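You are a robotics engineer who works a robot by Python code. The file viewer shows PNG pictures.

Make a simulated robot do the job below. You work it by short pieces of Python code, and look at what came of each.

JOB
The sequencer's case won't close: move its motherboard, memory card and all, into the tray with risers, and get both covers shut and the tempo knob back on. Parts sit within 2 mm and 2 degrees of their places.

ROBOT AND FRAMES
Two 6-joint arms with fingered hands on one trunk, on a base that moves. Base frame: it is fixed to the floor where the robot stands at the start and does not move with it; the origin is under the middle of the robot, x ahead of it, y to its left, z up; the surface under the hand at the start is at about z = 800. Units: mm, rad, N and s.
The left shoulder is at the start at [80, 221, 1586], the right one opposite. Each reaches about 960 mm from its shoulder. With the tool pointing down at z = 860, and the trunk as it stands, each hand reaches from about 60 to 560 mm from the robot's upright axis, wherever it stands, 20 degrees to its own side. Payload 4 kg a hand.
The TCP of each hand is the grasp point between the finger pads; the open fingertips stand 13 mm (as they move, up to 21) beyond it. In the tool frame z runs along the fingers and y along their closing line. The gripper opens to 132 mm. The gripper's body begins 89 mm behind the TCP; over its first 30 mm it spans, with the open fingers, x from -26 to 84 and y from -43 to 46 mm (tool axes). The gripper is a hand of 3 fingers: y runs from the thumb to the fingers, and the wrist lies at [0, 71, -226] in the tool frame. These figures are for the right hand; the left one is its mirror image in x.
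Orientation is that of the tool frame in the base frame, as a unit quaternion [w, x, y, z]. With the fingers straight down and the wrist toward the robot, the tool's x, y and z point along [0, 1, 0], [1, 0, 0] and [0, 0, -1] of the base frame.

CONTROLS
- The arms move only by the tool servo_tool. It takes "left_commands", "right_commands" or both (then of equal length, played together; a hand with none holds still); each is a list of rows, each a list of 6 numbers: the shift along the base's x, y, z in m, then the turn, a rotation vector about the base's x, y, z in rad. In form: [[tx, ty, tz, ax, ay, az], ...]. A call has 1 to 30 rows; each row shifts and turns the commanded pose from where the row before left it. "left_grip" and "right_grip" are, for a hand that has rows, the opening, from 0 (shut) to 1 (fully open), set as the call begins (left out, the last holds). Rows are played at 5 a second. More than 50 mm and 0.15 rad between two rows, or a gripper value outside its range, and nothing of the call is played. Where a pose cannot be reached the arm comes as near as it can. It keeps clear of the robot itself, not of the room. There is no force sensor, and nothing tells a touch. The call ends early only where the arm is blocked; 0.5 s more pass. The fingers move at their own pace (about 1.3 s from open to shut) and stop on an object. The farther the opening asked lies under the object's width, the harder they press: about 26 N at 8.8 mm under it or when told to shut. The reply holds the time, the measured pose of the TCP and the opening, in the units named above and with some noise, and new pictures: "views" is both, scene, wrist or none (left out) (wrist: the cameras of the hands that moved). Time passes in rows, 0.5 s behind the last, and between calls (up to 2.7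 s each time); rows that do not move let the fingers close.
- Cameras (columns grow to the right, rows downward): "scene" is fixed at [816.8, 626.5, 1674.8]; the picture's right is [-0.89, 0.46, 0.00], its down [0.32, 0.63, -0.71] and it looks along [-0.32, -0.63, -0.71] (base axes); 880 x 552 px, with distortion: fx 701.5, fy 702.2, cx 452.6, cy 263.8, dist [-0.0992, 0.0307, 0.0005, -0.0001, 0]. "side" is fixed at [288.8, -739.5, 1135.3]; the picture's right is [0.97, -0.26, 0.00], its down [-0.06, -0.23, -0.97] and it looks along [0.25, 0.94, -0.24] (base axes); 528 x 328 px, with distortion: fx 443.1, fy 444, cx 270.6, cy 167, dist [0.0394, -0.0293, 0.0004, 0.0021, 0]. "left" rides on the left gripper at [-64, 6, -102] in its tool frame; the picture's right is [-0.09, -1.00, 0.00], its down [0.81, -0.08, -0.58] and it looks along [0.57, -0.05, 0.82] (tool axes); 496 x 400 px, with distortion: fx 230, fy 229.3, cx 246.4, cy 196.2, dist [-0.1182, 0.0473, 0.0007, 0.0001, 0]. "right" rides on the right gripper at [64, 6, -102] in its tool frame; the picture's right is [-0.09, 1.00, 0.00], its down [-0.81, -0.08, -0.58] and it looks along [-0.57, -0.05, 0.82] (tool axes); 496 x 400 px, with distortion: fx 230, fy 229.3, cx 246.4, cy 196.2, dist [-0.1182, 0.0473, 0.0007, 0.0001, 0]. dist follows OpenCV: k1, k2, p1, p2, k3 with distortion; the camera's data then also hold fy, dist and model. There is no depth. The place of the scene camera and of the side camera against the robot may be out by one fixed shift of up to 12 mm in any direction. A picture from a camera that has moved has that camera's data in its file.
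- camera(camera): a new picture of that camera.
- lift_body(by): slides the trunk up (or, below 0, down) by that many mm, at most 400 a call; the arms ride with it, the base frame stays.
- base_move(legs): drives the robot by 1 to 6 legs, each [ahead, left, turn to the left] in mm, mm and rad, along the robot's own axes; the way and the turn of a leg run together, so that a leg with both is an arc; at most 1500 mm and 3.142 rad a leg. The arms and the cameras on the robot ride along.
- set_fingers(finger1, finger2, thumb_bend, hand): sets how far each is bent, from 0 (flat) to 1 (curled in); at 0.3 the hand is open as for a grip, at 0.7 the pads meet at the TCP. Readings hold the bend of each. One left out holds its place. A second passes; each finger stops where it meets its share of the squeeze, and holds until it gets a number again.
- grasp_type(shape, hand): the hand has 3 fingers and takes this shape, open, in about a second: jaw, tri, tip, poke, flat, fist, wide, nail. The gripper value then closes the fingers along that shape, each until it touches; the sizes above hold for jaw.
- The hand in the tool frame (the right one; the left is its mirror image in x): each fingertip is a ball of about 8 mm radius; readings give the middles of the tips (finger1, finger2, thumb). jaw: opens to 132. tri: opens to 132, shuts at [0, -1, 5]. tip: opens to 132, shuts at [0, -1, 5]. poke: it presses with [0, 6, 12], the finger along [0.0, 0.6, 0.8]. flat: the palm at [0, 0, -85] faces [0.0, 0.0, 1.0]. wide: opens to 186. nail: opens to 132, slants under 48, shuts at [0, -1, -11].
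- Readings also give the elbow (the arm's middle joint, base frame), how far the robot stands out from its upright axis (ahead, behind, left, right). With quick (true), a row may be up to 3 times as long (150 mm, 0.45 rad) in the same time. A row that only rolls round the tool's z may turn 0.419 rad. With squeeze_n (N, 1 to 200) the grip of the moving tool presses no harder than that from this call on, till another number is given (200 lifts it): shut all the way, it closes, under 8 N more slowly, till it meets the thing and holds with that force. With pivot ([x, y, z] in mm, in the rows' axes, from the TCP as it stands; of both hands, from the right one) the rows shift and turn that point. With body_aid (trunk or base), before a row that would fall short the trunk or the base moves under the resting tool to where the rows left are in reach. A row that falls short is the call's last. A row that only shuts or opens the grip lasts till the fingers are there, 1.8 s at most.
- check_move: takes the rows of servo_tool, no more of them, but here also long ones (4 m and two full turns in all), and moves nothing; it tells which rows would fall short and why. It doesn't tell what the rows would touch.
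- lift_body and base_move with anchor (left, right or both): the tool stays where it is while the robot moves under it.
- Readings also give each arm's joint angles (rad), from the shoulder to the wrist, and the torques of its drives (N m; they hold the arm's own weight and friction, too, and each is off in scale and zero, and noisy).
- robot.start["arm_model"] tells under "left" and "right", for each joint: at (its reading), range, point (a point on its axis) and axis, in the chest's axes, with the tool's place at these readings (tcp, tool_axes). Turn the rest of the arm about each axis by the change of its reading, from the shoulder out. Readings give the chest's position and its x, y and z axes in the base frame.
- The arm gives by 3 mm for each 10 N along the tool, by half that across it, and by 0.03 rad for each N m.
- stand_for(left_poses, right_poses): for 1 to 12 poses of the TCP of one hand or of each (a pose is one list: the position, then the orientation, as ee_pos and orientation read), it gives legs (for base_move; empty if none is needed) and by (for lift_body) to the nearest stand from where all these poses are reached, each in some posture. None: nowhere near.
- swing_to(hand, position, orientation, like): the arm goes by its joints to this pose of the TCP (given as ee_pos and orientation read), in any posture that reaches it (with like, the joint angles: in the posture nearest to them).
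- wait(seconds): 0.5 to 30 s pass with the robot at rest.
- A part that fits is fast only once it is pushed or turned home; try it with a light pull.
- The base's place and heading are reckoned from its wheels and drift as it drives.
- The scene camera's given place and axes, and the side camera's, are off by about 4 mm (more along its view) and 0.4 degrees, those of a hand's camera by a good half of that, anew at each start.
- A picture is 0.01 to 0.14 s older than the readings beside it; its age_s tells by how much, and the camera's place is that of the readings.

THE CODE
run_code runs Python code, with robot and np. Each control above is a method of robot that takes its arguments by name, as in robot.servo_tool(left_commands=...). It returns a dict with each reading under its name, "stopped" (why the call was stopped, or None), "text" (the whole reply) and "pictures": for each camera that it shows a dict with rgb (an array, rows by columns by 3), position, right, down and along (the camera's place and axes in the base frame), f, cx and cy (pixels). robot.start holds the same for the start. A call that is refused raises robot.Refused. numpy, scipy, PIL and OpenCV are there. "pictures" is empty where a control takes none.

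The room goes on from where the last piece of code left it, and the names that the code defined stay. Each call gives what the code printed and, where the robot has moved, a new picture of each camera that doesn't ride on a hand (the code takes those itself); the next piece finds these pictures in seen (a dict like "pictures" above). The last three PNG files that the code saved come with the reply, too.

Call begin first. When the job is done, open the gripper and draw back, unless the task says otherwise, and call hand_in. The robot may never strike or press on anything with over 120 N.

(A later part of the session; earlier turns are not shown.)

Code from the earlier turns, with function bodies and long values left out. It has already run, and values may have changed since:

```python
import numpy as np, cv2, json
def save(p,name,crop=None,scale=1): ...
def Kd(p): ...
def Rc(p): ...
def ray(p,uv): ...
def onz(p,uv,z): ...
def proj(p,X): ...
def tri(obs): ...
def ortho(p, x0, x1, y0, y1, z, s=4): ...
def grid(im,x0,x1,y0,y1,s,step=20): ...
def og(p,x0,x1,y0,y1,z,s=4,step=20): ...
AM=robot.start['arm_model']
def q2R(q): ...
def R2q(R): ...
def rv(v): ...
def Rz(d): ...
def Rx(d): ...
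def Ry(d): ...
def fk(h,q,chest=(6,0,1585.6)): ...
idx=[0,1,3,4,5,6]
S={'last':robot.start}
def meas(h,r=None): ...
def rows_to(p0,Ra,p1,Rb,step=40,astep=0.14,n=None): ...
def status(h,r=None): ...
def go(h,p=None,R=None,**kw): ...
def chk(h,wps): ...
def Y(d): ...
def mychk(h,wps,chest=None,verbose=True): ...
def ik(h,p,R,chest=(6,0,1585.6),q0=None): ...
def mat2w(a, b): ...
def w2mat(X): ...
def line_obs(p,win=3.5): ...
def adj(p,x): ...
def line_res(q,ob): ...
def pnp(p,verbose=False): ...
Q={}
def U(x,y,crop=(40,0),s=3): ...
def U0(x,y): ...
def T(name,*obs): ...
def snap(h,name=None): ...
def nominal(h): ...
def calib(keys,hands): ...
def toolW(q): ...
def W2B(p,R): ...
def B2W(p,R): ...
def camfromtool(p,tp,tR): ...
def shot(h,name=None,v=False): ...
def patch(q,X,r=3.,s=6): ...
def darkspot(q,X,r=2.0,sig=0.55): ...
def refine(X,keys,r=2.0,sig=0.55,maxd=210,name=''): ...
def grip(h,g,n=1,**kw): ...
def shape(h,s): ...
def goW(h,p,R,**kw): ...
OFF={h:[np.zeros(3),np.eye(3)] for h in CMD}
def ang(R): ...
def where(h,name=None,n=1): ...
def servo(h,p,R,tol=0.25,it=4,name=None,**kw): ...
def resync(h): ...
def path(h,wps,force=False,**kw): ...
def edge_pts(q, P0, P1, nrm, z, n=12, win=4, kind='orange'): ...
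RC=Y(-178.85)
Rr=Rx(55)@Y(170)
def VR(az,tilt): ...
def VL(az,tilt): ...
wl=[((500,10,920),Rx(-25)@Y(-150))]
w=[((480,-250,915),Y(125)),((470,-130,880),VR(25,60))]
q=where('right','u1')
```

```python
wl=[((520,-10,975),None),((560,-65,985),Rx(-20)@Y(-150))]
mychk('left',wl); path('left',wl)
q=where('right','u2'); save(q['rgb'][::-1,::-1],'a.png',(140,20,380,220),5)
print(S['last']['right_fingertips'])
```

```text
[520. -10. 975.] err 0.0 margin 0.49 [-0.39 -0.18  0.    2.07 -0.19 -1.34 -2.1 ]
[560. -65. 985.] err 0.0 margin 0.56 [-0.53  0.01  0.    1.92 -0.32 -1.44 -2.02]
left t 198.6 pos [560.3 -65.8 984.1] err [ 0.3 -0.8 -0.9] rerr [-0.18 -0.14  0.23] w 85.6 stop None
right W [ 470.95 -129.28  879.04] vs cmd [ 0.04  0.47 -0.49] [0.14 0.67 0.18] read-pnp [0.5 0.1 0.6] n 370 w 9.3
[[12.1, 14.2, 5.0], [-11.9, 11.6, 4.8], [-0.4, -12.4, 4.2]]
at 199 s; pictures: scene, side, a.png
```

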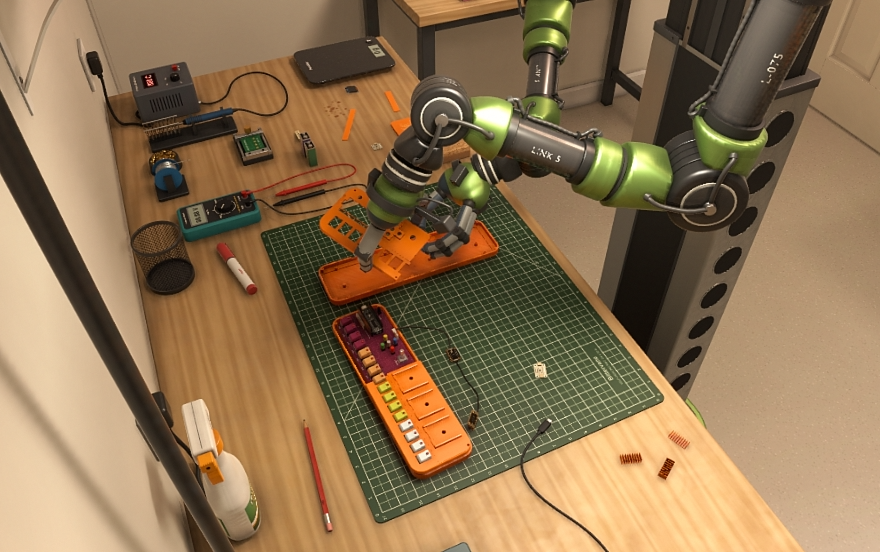

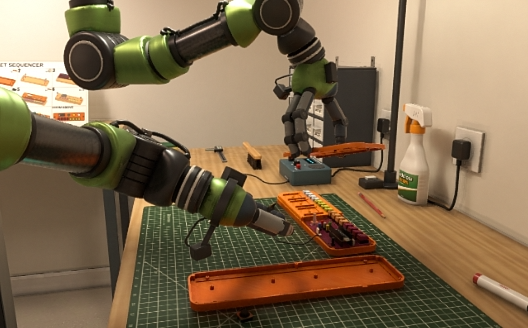

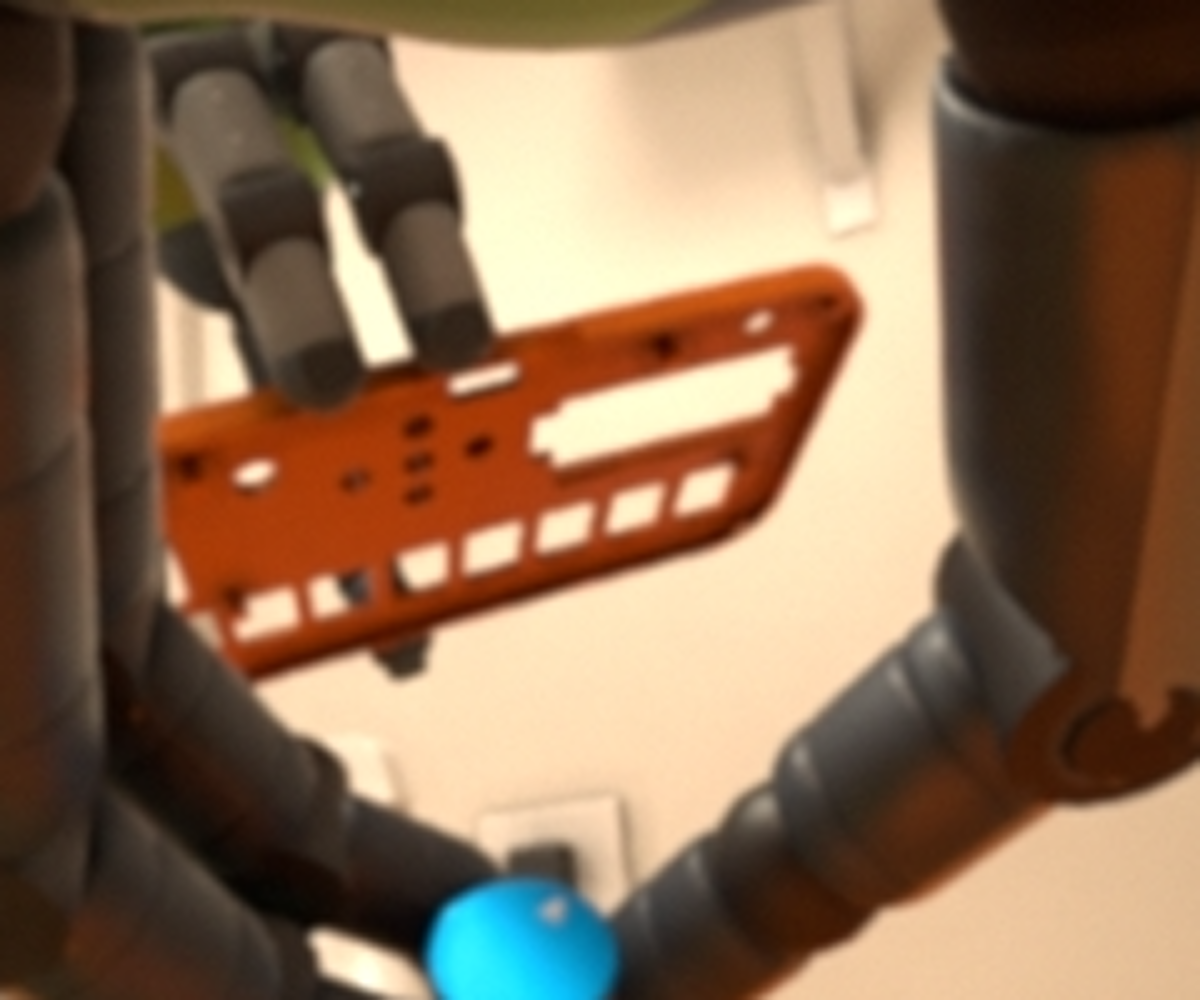

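```python
path('left',[((520,0,975),None),((480,30,910),Y(-165))])
path('right',[((460,-180,915),VR(25,40)),((460,-260,915),Y(140))])
def reach(h,p,R,cz=1497):
    best=(1e9,0,None)
    for q7 in (-1.,-2.5):
        az=np.arctan2(p[1]-(170 if h=='left' else -271),p[0]-175)*(1 if h=='left' else -1)
        q,e=ik(h,np.array(p,float),R,(99,-49.5,cz),[az,0,0,1.5,-0.5,-1.3,q7])
        rng=np.array(AM[h]['range']); m=np.min(np.minimum(q-rng[:,0],rng[:,1]-q)[idx])
        if e<best[0]: best=(e,m,q)
    return best
for p in [(335,155,815),(335,155,900),(415,-20,815),(345,60,815),(400,-170,830),(400,-170,900),(480,-178,830),(540,-180,830),(540,-180,920),(609,125,830)]:
    print(p,[ (y,'%.2f'%r[1] if r[0]<1 else 'X') for y in (-180,-165,-150,-120,-92) for r in [reach('left',p,Y(y))]])
print(S['last']['right_fingertips'])
save(og(seen['scene'],230,720,-420,300,802,1.7,50),'a.png')
```

```text
left t 200.6 pos [480.7  30.6 909. ] err [ 0.7  0.6 -1. ] rerr [-0.03 -0.41 -0.05] w 85.6 stop None
right t 202.8 pos [ 464.1 -260.1  915.8] err [ 4.1 -0.1  0.8] rerr [-0.3   0.11 -0.2 ] w 10.2 stop None
(335, 155, 815) [(-180, '0.17'), (-165, '0.45'), (-150, '0.48'), (-120, '0.57'), (-92, '0.32')]
(335, 155, 900) [(-180, '0.11'), (-165, '0.33'), (-150, '0.35'), (-120, '0.38'), (-92, '0.13')]
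(415, -20, 815) [(-180, '0.83'), (-165, '0.81'), (-150, '0.63'), (-120, '0.30'), (-92, '0.07')]
(345, 60, 815) [(-180, '0.57'), (-165, '0.61'), (-150, '0.66'), (-120, '0.33'), (-92, '0.10')]
(400, -170, 830) [(-180, '0.72'), (-165, '0.60'), (-150, '0.44'), (-120, '0.17'), (-92, 'X')]
(400, -170, 900) [(-180, '0.61'), (-165, '0.44'), (-150, '0.28'), (-120, 'X'), (-92, 'X')]
(480, -178, 830) [(-180, '0.89'), (-165, '0.73'), (-150, '0.57'), (-120, '0.30'), (-92, '0.12')]
(540, -180, 830) [(-180, '0.95'), (-165, '0.83'), (-150, '0.67'), (-120, '0.42'), (-92, '0.28')]
(540, -180, 920) [(-180, '0.75'), (-165, '0.61'), (-150, '0.45'), (-120, '0.17'), (-92, 'X')]
(609, 125, 830) [(-180, '0.03'), (-165, '0.44'), (-150, '0.78'), (-120, '0.68'), (-92, '0.39')]
[[12.1, 14.2, 5.0], [-11.9, 11.6, 4.8], [-0.4, -12.4, 4.2]]
at 203 s; pictures: scene, side, a.png
```

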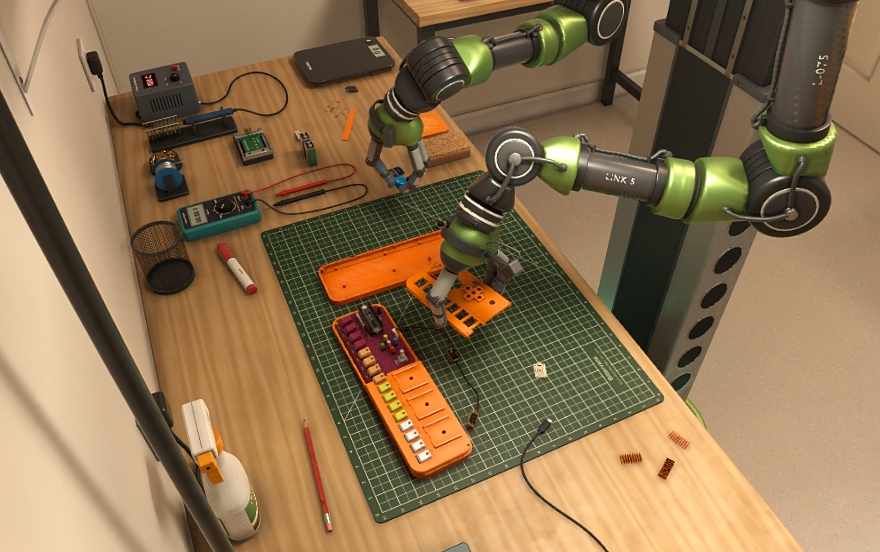

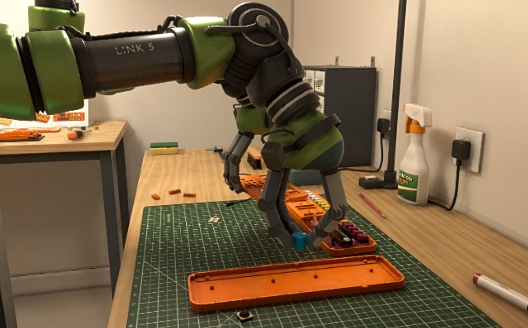

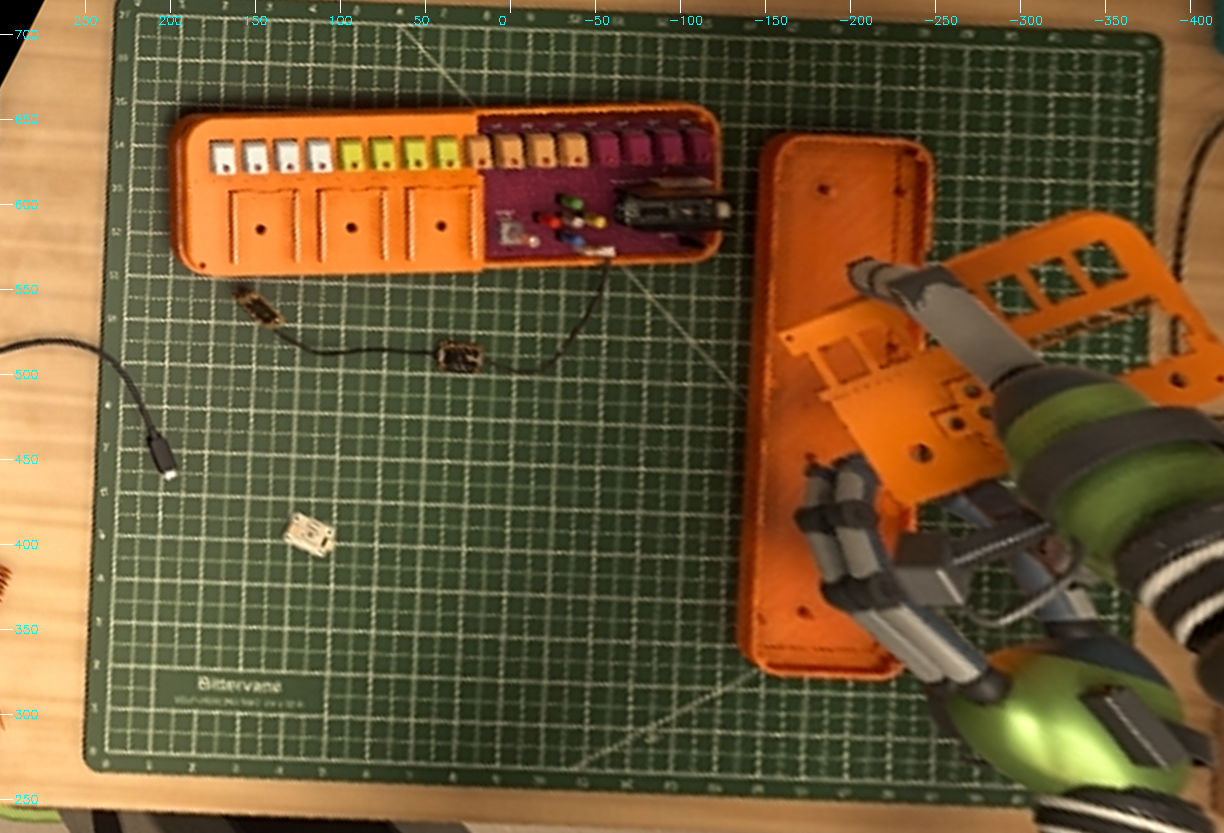

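```python
RC1=Y(-180)
goW('left',(415,15,880),RC1); 
q=servo('left',(415,15,824),RC1,step=12,it=3)
for z in (819,817.5,816,814.8,813.6):
    goW('left',(415,15,z),RC1,quiet=True); print(z,end=' '); q=where('left')
    if toolW(q)[0][2]-z>1.2: break
save(q,'a.png',None,2.5)
```

```text
left t 203.8 pos [415.7  14.7 882.8] err [ 1.5 -0.1  0.5] rerr [-0.13 -0.11  0.13] w 85.6 stop None
left at [414.83  14.6  824.24] err [ 0.17  0.4  -0.24] [-0.19  0.23 -0.01] off [0.  0.  0.9] n 816
819 left W [414.69  13.99 819.35] vs cmd [-0.31 -1.01  0.35] [ 0.2  -0.24  0.  ] read-pnp [ 0.  -0.5 -0.7] n 796 w 86.1
817.5 left W [414.76  15.26 817.71] vs cmd [-0.24  0.26  0.21] [ 0.19 -0.23 -0.01] read-pnp [ 0.8 -1.6  0.3] n 802 w 86.1
816 left W [414.24  14.81 816.66] vs cmd [-0.76 -0.19  0.66] [ 0.24 -0.01 -0.1 ] read-pnp [ 0.6 -0.4  0.4] n 796 w 86.1
814.8 left W [414.19  14.8  816.49] vs cmd [-0.81 -0.2   1.69] [ 0.25  0.1  -0.12] read-pnp [ 0.5 -0.3  0.4] n 797 w 86.1
at 211 s; pictures: scene, side, a.png
```

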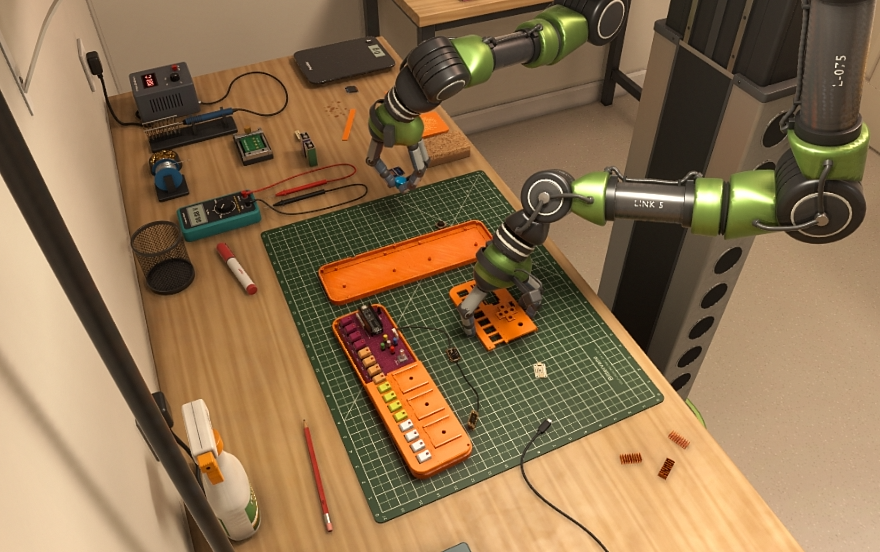

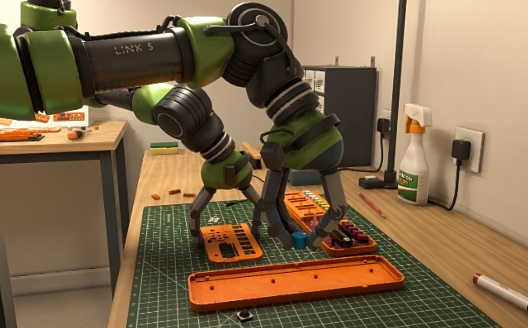

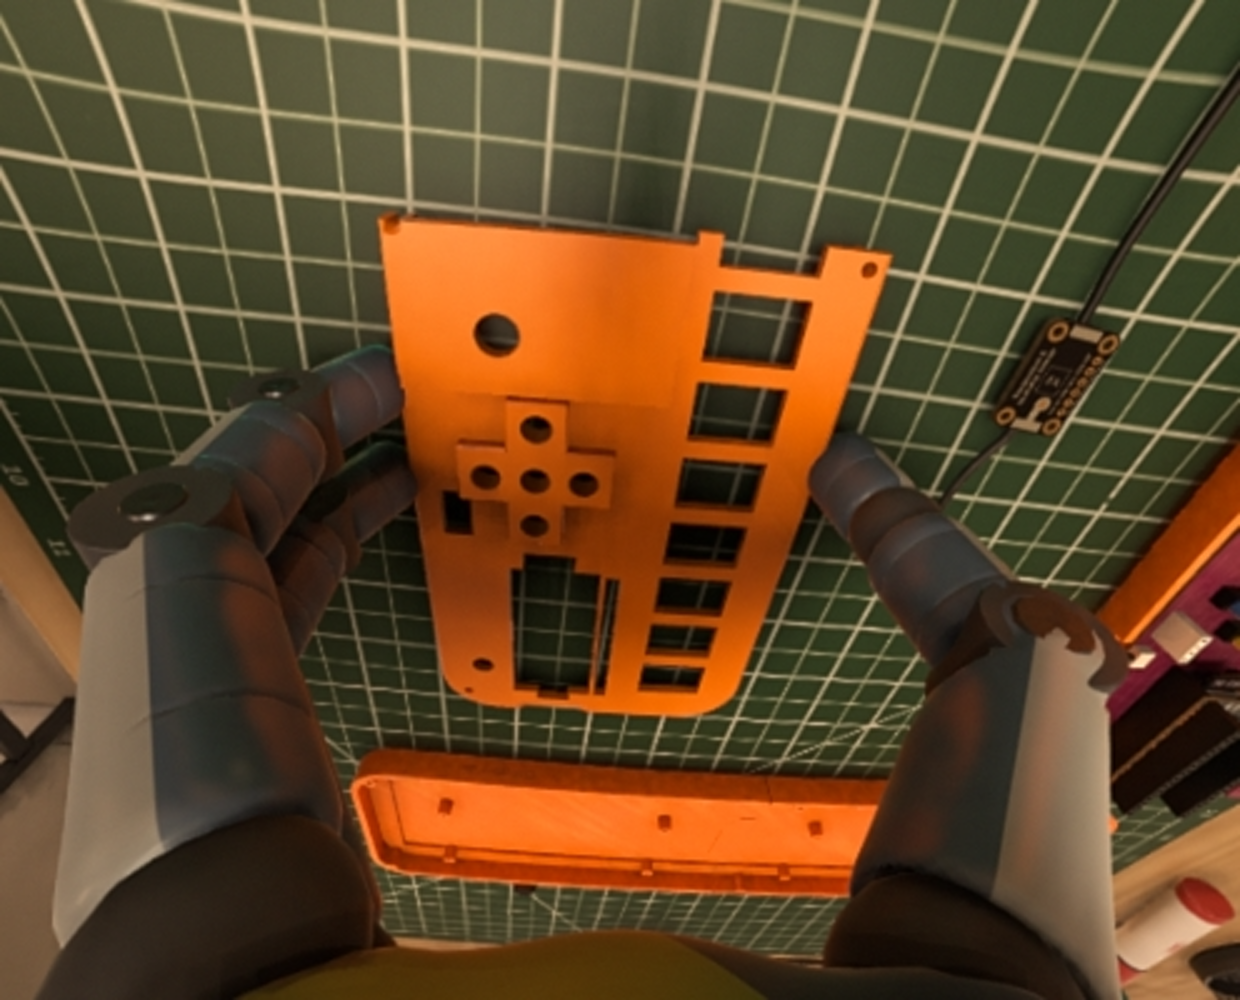

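```python
goW('left',(415,15,816.3),RC1,quiet=True)
q0=where('left','cvR_low')
grip('left',0.6,3,squeeze_n=2); q1=where('left')
grip('left',0.72,3); q2=where('left','cvR_mat0')
save(np.hstack([x['rgb'][60:300,110:390] for x in (q0,q1,q2)]),'a.png',None,1.8)
goW('left',(415,15,840),RC1,step=10); q=where('left','cvR_mat1')
goW('left',(415,-40,850),RC1); q=where('left','cvR_mat2')
for x in [(373,59,811),(456.5,58,811)]: refine(x,['cvR_mat0','cvR_mat1','cvR_mat2'],r=3,sig=0.8,name='hole')
```

```text
left W [414.1   14.89 816.58] vs cmd [-0.9  -0.11  0.28] [ 0.25  0.07 -0.06] read-pnp [ 0.5 -0.3  0.4] n 810 w 86.1
left g 0.60 w 86.0 [[-12.1, 51.4, 4.8], [12.8, 52.1, 4.6], [-0.7, -51.5, 4.2]] [0.43, 0.43, 0.45] None
left W [413.94  15.16 816.29] vs cmd [-1.06  0.16 -0.01] [ 0.21 -0.02 -0.04] read-pnp [ 0.4  0.7 -0. ] n 802 w 86.0
left g 0.72 w 94.1 [[-11.7, 56.9, 4.7], [12.1, 56.5, 5.0], [0.4, -56.2, 3.7]] [0.41, 0.41, 0.42] None
left W [413.88  15.21 816.19] vs cmd [-1.12  0.21 -0.11] [ 0.22 -0.07 -0.06] read-pnp [ 0.4  0.7 -0. ] n 804 w 94.1
left t 216.2 pos [414.5  14.2 841.4] err [ 0.1  0.2 -0.5] rerr [-0.19 -0.19  0.15] w 96.8 stop None
left W [414.13  15.18 840.53] vs cmd [-0.87  0.18  0.53] [ 0.23 -0.11 -0.05] read-pnp [ 1.1  0.1 -0.1] n 1043 w 95.4
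left t 217.4 pos [414.  -43.2 850.3] err [-0.8 -2.2 -1.6] rerr [-0.11 -0.27  0.15] w 95.3 stop None
left W [413.92 -40.29 850.08] vs cmd [-1.08 -0.29  0.08] [ 0.26 -0.1  -0.06] read-pnp [ 0.7 -1.9 -1. ] n 934 w 95.3
hole [370.33  58.99 804.97] 2 0.00
hole [456.25  59.58 809.71] 2 0.00
at 218 s; pictures: scene, side, a.png
```

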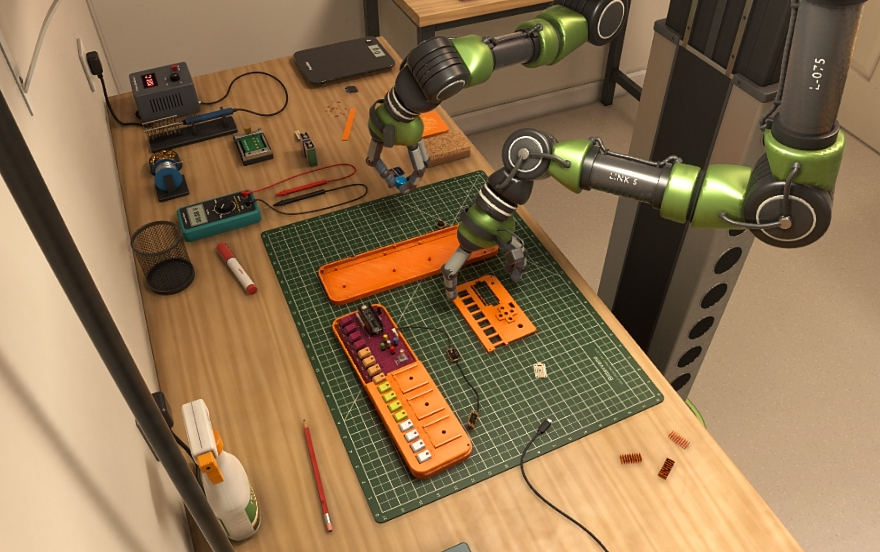

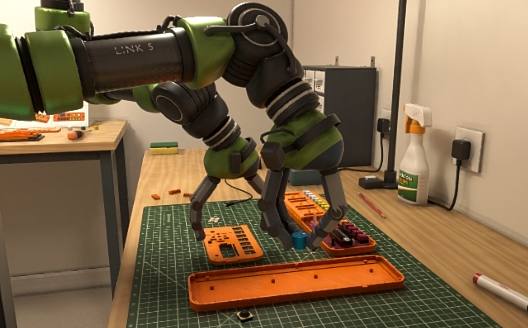

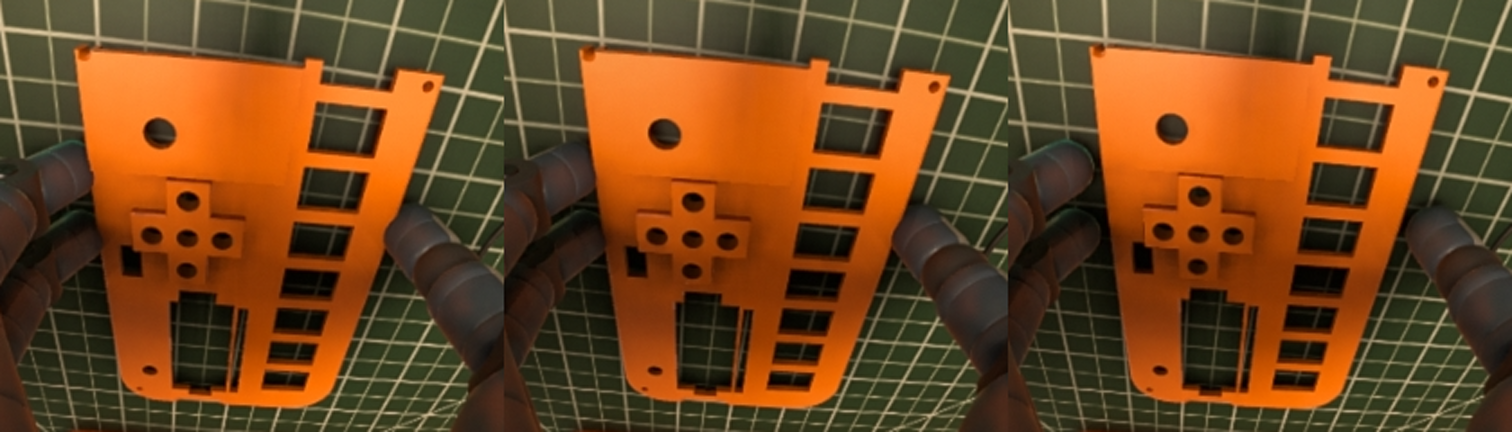

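```python
for k in ['cvR_mat1','cvR_mat2']:
    for nm,a,b,n in [('near',(369.5,55),(369.5,-60),(-1,0)),('far',(460,55),(460,-60),(1,0))]:
        e=edge_pts(Q[k],a,b,n,809.5,24)
        if len(e)>3: c=np.polyfit(e[:,1],e[:,0],1); print(k,nm,len(e),'x(y=0) %.2f ang %.2f'%(c[1],-np.degrees(c[0])))
goW('left',(415,12,835),RC1,grip=0.76)
goW('left',(415,12,820),RC1,step=8)
goW('left',(415,12,816.2),RC1,step=8); q0=where('left')
grip('left',0.6,5,squeeze_n=8); q1=where('left')
goW('left',(415,12,826),RC1,step=3); q2=where('left')
r=robot.wait(seconds=3); q3=where('left')
save(np.vstack([np.hstack([x['rgb'][60:300,110:390] for x in y]) for y in ((q0,q1),(q2,q3))]),'a.png',None,2.4)
```

```text
cvR_mat1 near 24 x(y=0) 369.30 ang 0.28
cvR_mat1 far 24 x(y=0) 460.15 ang 0.02
cvR_mat2 near 20 x(y=0) 369.21 ang 0.37
cvR_mat2 far 22 x(y=0) 460.27 ang 0.04
left t 218.9 pos [415.1  10.6 836.5] err [ 0.7 -0.4 -0.4] rerr [-0.35 -0.19  0.15] w 100.3 stop None
left t 219.8 pos [414.3   9.6 820.8] err [-0.1 -1.4 -1.1] rerr [-0.35 -0.19  0.15] w 100.3 stop None
left t 220.4 pos [415.3  10.1 816.9] err [ 0.9 -0.9 -1.2] rerr [-0.35 -0.19  0.15] w 100.3 stop None
left W [414.99  11.97 816.61] vs cmd [-0.01 -0.03  0.41] [ 0.2  -0.12 -0.06] read-pnp [ 0.9 -0.8 -0.9] n 782 w 100.3
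left g 0.60 w 76.7 [[-11.9, 47.5, 4.7], [12.7, 47.1, 5.3], [0.5, -47.0, 3.9]] [0.46, 0.46, 0.48] None
left W [414.98  11.68 818.94] vs cmd [-0.02 -0.32  2.74] [ 0.17 -0.59 -0.07] read-pnp [ 0.4 -1.8  0.2] n 810 w 77.5
left t 224.8 pos [414.4  10.  826.5] err [-0.  -1.  -1.4] rerr [-0.35 -0.03  0.15] w 79.5 stop None
left W [414.09  11.87 826.17] vs cmd [-0.91 -0.13  0.17] [ 0.21 -0.09 -0.06] read-pnp [ 0.9 -0.8 -0.5] n 862 w 79.7
left W [414.15  11.83 826.15] vs cmd [-0.85 -0.17  0.15] [ 0.22 -0.1  -0.06] read-pnp [ 0.8 -0.8 -0.6] n 866 w 79.7
at 228 s; pictures: scene, side, a.png
```

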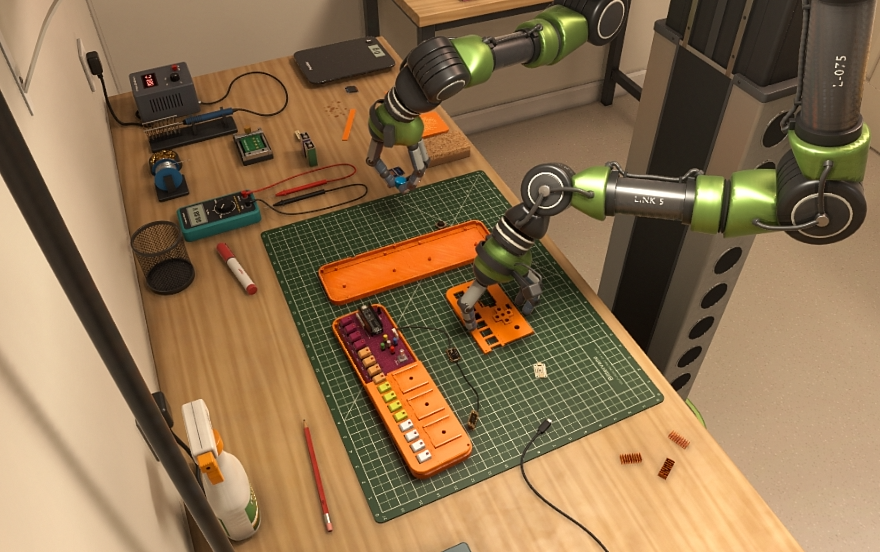

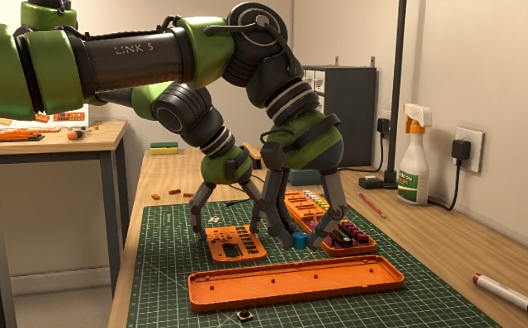

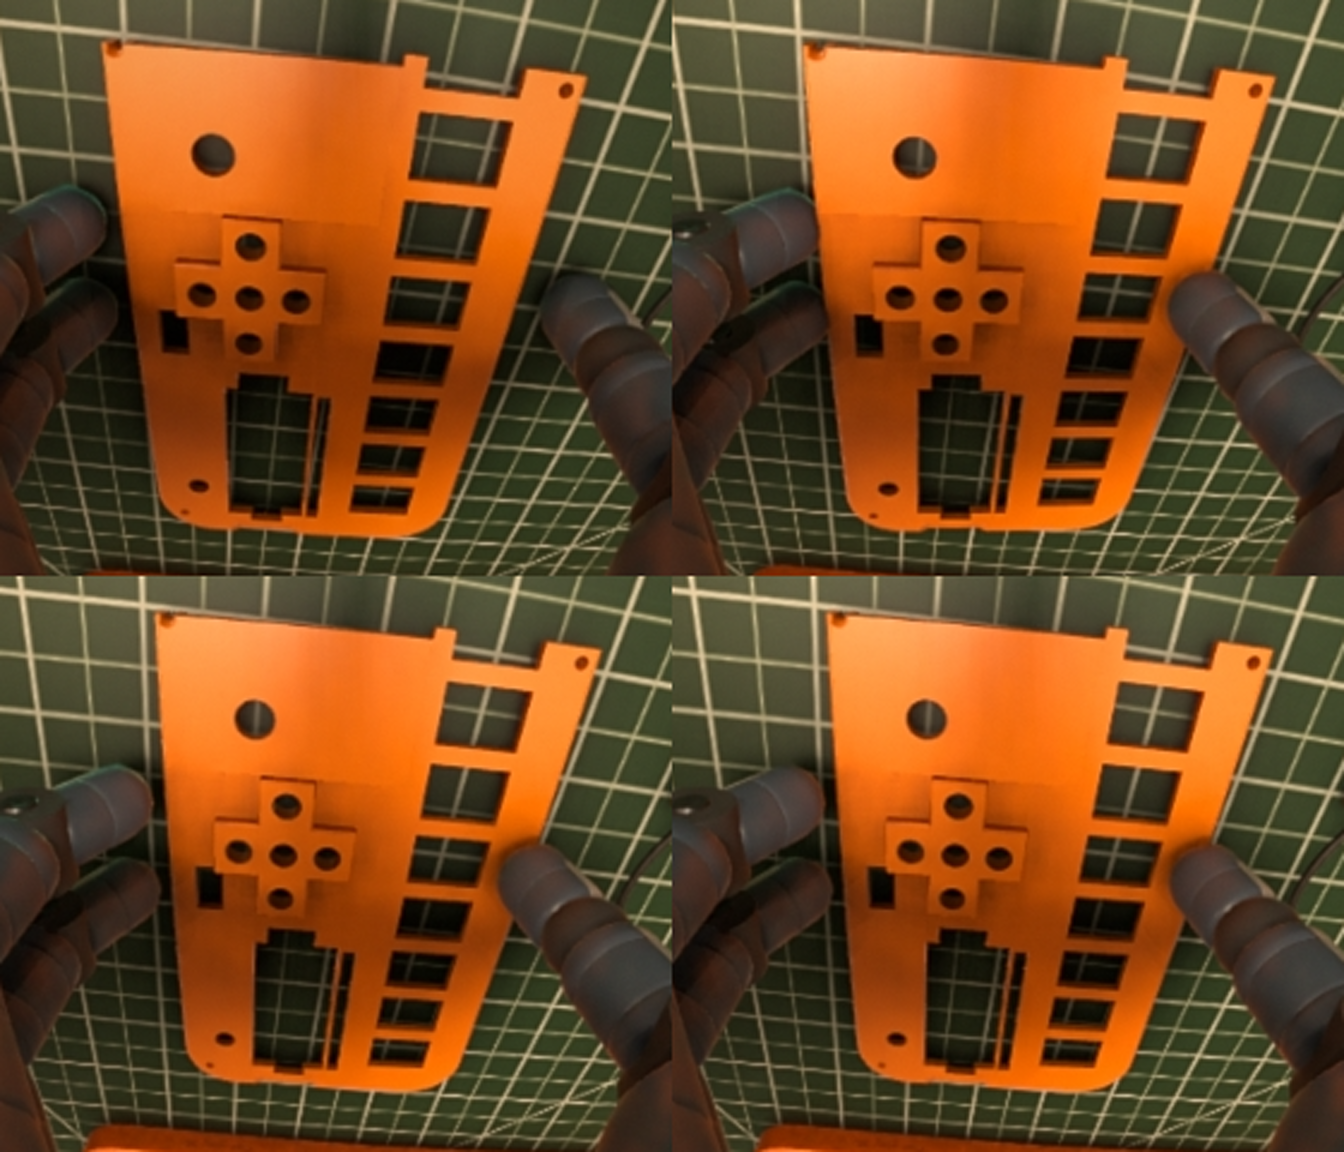

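```python
goW('left',(415,12,845),RC1,step=10,grip=1.0); grip('left',1.0,3)
q=where('left','cm0'); goW('left',(415,-45,845),RC1); q=where('left','cm1')
goW('left',(440,0,845),Y(-130)); q=where('left','cm2')
def omask(im):
    f=im[...,0].astype('f4')-1.15*im[...,1]; return np.clip(f/ (0.25*im[...,0].astype('f4')+10),0,1)
def zscan(keys,box,zs,fn=omask,s=4):
    out=[]
    for z in zs:
        ims=np.array([fn(ortho(Q[k],*box,z,s)) for k in keys]); out.append(ims.var(0).mean())
    out=np.array(out); i=np.clip(out.argmin(),1,len(zs)-2); c=np.polyfit(zs[i-1:i+2],out[i-1:i+2],2)
    return -c[1]/2/c[0]
save(np.hstack([og(Q[k],360,470,-95,75,809.5,4,20) for k in ['cm0','cm1']]),'a.png')
goW('left',(420,0,870),VL(-10,45)); goW('left',(405,0,850),VL(-10,55)); q=where('left','cm3'); save(q['rgb'][::-1,::-1],'b.png',(0,180,496,400),2.8)
```

```text
left t 229.2 pos [415.1  10.5 846.3] err [ 0.7 -0.5 -0.6] rerr [-0.35 -0.03  0.15] w 131.2 stop None
left g 1.00 w 131.2 [[-12.2, 73.9, 4.4], [12.3, 74.6, 5.0], [-0.1, -74.2, 3.6]] [0.29, 0.29, 0.31] None
left W [414.36  12.34 844.72] vs cmd [-0.64  0.34 -0.28] [ 0.24 -0.11 -0.06] read-pnp [ 1.4 -0.9  0.6] n 1120 w 131.2
left t 231.1 pos [414.3 -47.6 844.9] err [-0.5 -1.6 -2. ] rerr [-0.27 -0.11  0.15] w 131.2 stop None
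left W [413.47 -45.23 844.33] vs cmd [-1.53 -0.23 -0.67] [ 0.23 -0.1  -0.04] read-pnp [ 0.  -1.2 -0.1] n 988 w 131.2
left t 233.4 pos [4.406e+02 1.000e-01 8.454e+02] err [ 1.1  1.  -1.5] rerr [-0.11 -0.23 -0.05] w 131.2 stop None
left W [ 4.3952e+02 -2.9000e-01  8.4393e+02] vs cmd [-0.48 -0.29 -1.07] [ 0.3  -0.   -0.26] read-pnp [1.3 1.4 0.7] n 1064 w 131.2
left t 235.6 pos [4.198e+02 4.000e-01 8.694e+02] err [ 0.3  1.4 -2.5] rerr [ 0.09 -0.36  0.12] w 131.2 stop None
left t 236.4 pos [403.5  -1.3 849.5] err [-1.  -0.2 -2.4] rerr [ 0.01 -0.39  0.24] w 131.2 stop None
left W [ 4.0329e+02 -4.2000e-01  8.4894e+02] vs cmd [-1.71 -0.42 -1.06] [ 0.38 -0.15  0.03] read-pnp [ 0.6  0.  -0.5] n 203 w 131.2
at 237 s; pictures: scene, side, a.png, b.png
```

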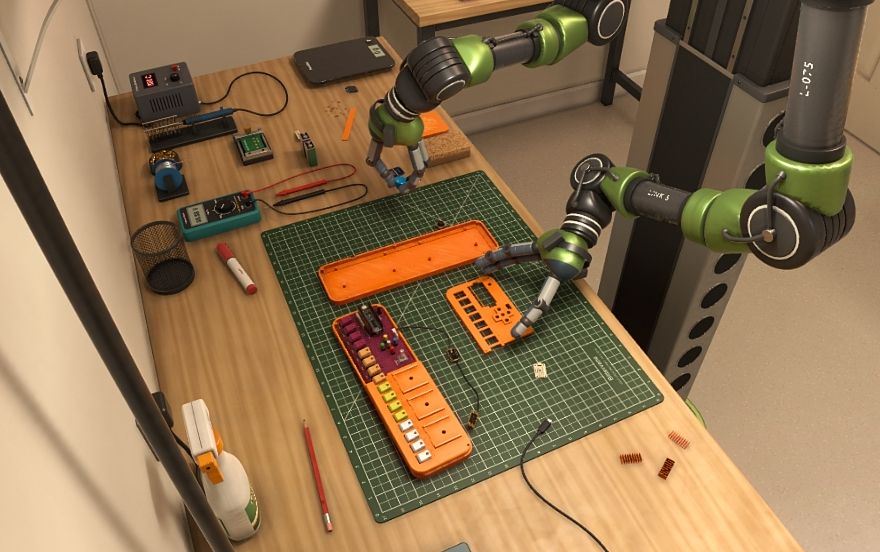

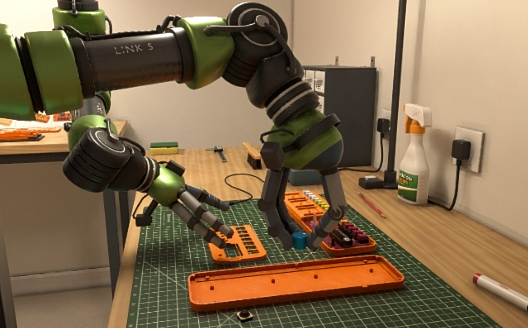

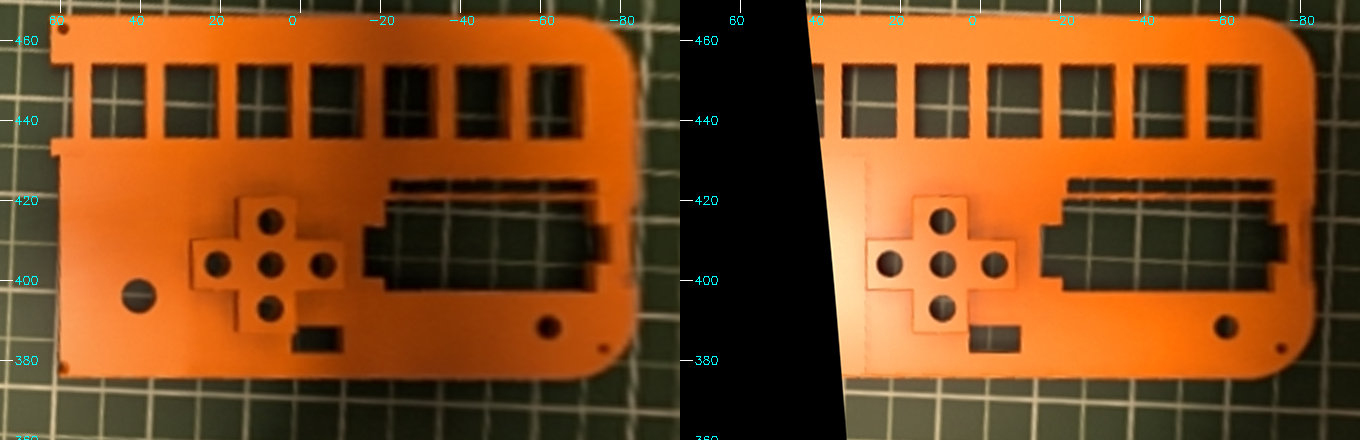

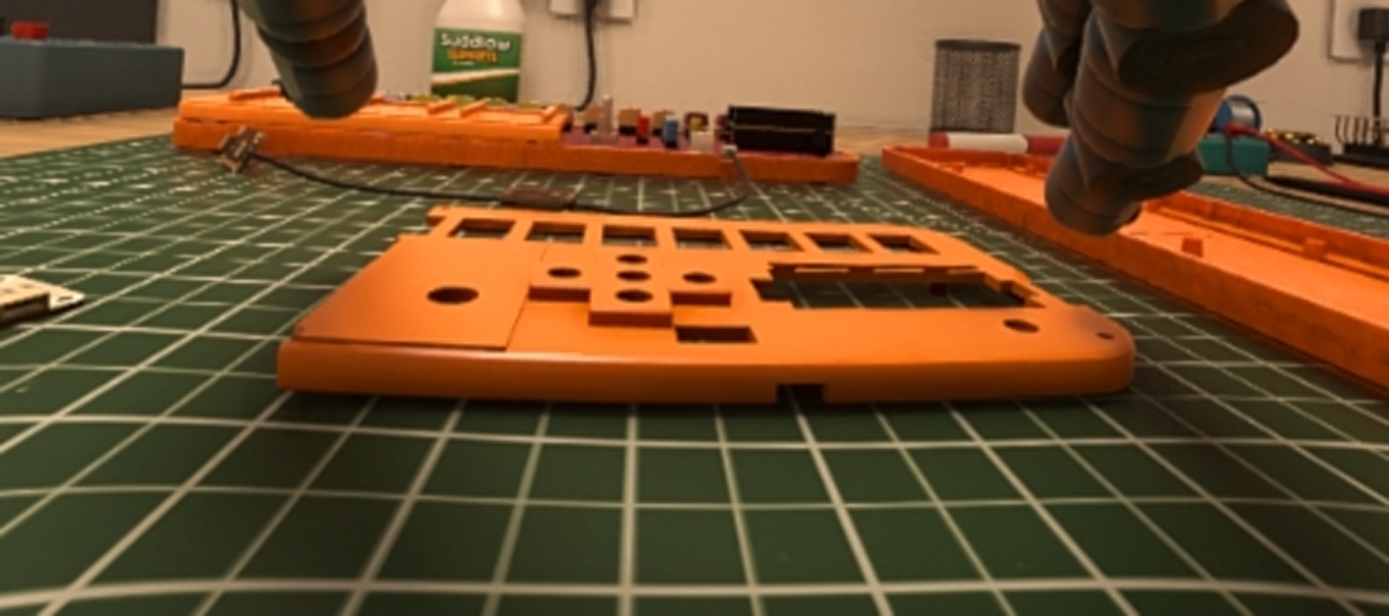

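```python
np.set_printoptions(suppress=True,linewidth=150)
path('left',[((420,10,890),VL(-10,45)),((420,60,880),Y(-140)),((400,175,860),Y(-160))])
OFF['left']=[np.zeros(3),np.eye(3)]
def probe(h,xy,R,z0,z1,dz=1.2,thr=1.0,v=False):
    q=servo(h,(xy[0],xy[1],z0),R,it=3,step=12); b=toolW(q)[0][2]-z0; z=z0
    while z>z1:
        z-=dz; goW(h,(xy[0],xy[1],z),R,quiet=True); q=shot(h); p,Rt=toolW(q)
        if v: print(round(z,1),np.round(p,2))
        if p[2]-z-b>thr+0.4: break
    print('contact at',np.round(p,2),'cmd',round(z,2),'tilt',ang(Rt@R.T)); return p,Rt,q
grip('left',0.70,3)
for tl in (5,-5):
    R=Y(-165)@Rx(tl)
    p,Rt,q=probe('left',(385,178),R,825,812)
    tips=q['tips']@Rt.T+p; print('tilt',tl,'tip centres above mat',np.round(tips[:,2]-802,1))
    goW('left',(385,178,830),R,quiet=True)
```

```text
left t 239.9 pos [400.9 172.8 857.9] err [ 0.9 -2.2 -2.1] rerr [-0.09  0.07  0.2 ] w 131.2 stop None
left g 0.70 w 93.7 [[-11.9, 54.6, 5.3], [12.1, 55.3, 5.4], [-0.3, -55.2, 4.9]] [0.42, 0.42, 0.41] None
left at [384.52 177.85 824.81] err [0.48 0.15 0.19] [-0.4  -0.21 -0.02] off [1.2 0.5 1. ] n 1328
contact at [383.7  177.8  820.63] cmd 819.0 tilt [ 0.35  0.37 -0.05]
tilt 5 tip centres above mat [ 9.7  8.8 18.3]
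left at [384.67 177.95 824.39] err [0.33 0.05 0.61] [ 0.09 -0.21 -0.06] off [ 1.5  0.7 -0. ] n 1340
contact at [384.59 178.07 819.52] cmd 817.8 tilt [ 0.06 -0.49  0.18]
tilt -5 tip centres above mat [16.7 16.5  8.8]
at 261 s; pictures: scene, side
```

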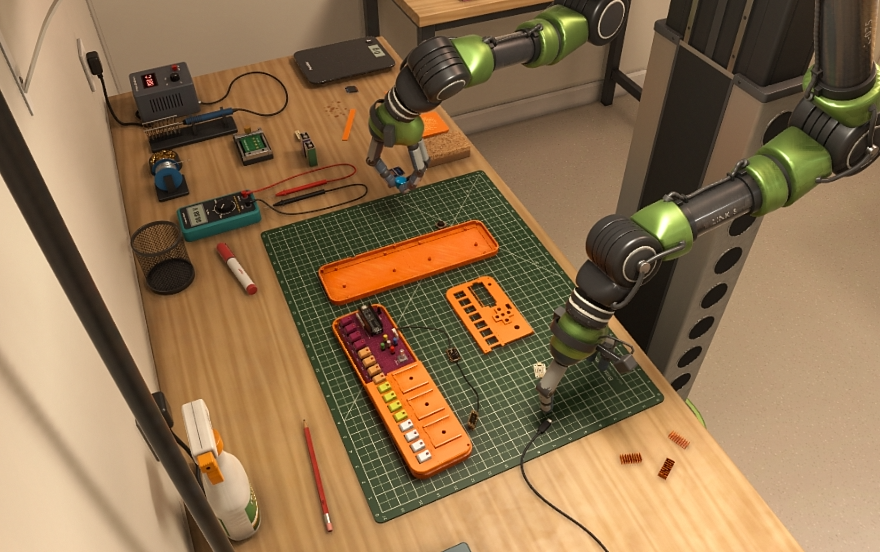

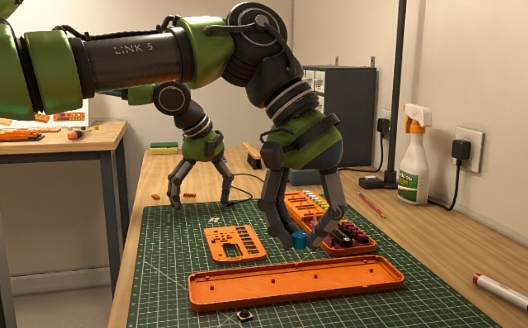

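```python
goW('left',(400,120,880),Y(-170))
goW('left',(430,-20,885),Y(-175))
shape('left','wide')
ims=[]
for g in (0.8,0.5):
    grip('left',g,4); ims.append(robot.camera(camera='side')['pictures']['side']['rgb'][110:260,130:330])
shape('left','nail')
ims2=[]
for g in (0.70,0.4,0.3,0.22,0.12):
    grip('left',g,4)
    if g in(0.70,0.3,0.22,0.12): ims.append(robot.camera(camera='side')['pictures']['side']['rgb'][110:260,130:330]); ims2.append(snap('left')['rgb'][100:300,100:400])
save(np.vstack([np.hstack(ims[:3]),np.hstack(ims[3:])]),'a.png',None,2.5)
save(np.vstack([np.hstack(ims2[:2]),np.hstack(ims2[2:])]),'b.png',None,2.5)
```

```text
left t 261.8 pos [400.1 118.9 879.7] err [-0.1 -0.7 -1.2] rerr [ 0.08 -0.2   0.25] w 92.5 stop None
left t 263.2 pos [431.6 -19.5 885.3] err [ 0.4  0.7 -0.6] rerr [ 0.15 -0.12  0.22] w 92.5 stop None
left wide 184.5 [[-12.1, 99.4, -10.0], [12.4, 100.9, -11.9], [0.6, -102.4, -13.5]] [0.06, 0.04, 0.15]
left g 0.80 w 149.1 [[-12.7, 81.7, -0.6], [12.3, 81.3, 0.8], [0.4, -82.8, -1.3]] [0.23, 0.23, 0.31] None
left g 0.50 w 94.5 [[-11.6, 55.1, 4.8], [12.0, 54.8, 4.3], [0.1, -56.9, 4.6]] [0.42, 0.42, 0.41] None
left nail 128.6 [[-12.3, 72.2, 4.7], [11.6, 71.0, 6.1], [-0.5, -72.4, 3.4]] [0.31, 0.32, 0.31]
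left g 0.70 w 93.1 [[-11.9, 54.4, 4.6], [11.4, 54.1, 6.0], [0.0, -55.0, 2.8]] [0.42, 0.42, 0.42] None
left g 0.40 w 53.1 [[-12.8, 34.5, -7.4], [12.5, 34.1, -7.3], [-0.1, -35.0, -9.3]] [0.57, 0.56, 0.48] None
left g 0.30 w 39.9 [[-11.7, 28.7, -11.8], [11.8, 27.1, -10.9], [-0.2, -29.3, -11.7]] [0.62, 0.62, 0.48] None
left g 0.22 w 28.1 [[-11.6, 22.2, -9.8], [12.2, 21.6, -11.8], [-0.6, -23.6, -12.7]] [0.66, 0.66, 0.48] None
left g 0.12 w 15.4 [[-12.2, 15.4, -10.3], [12.0, 16.3, -10.4], [0.1, -16.1, -12.0]] [0.71, 0.71, 0.52] None
at 279 s; pictures: scene, side, a.png, b.png
```

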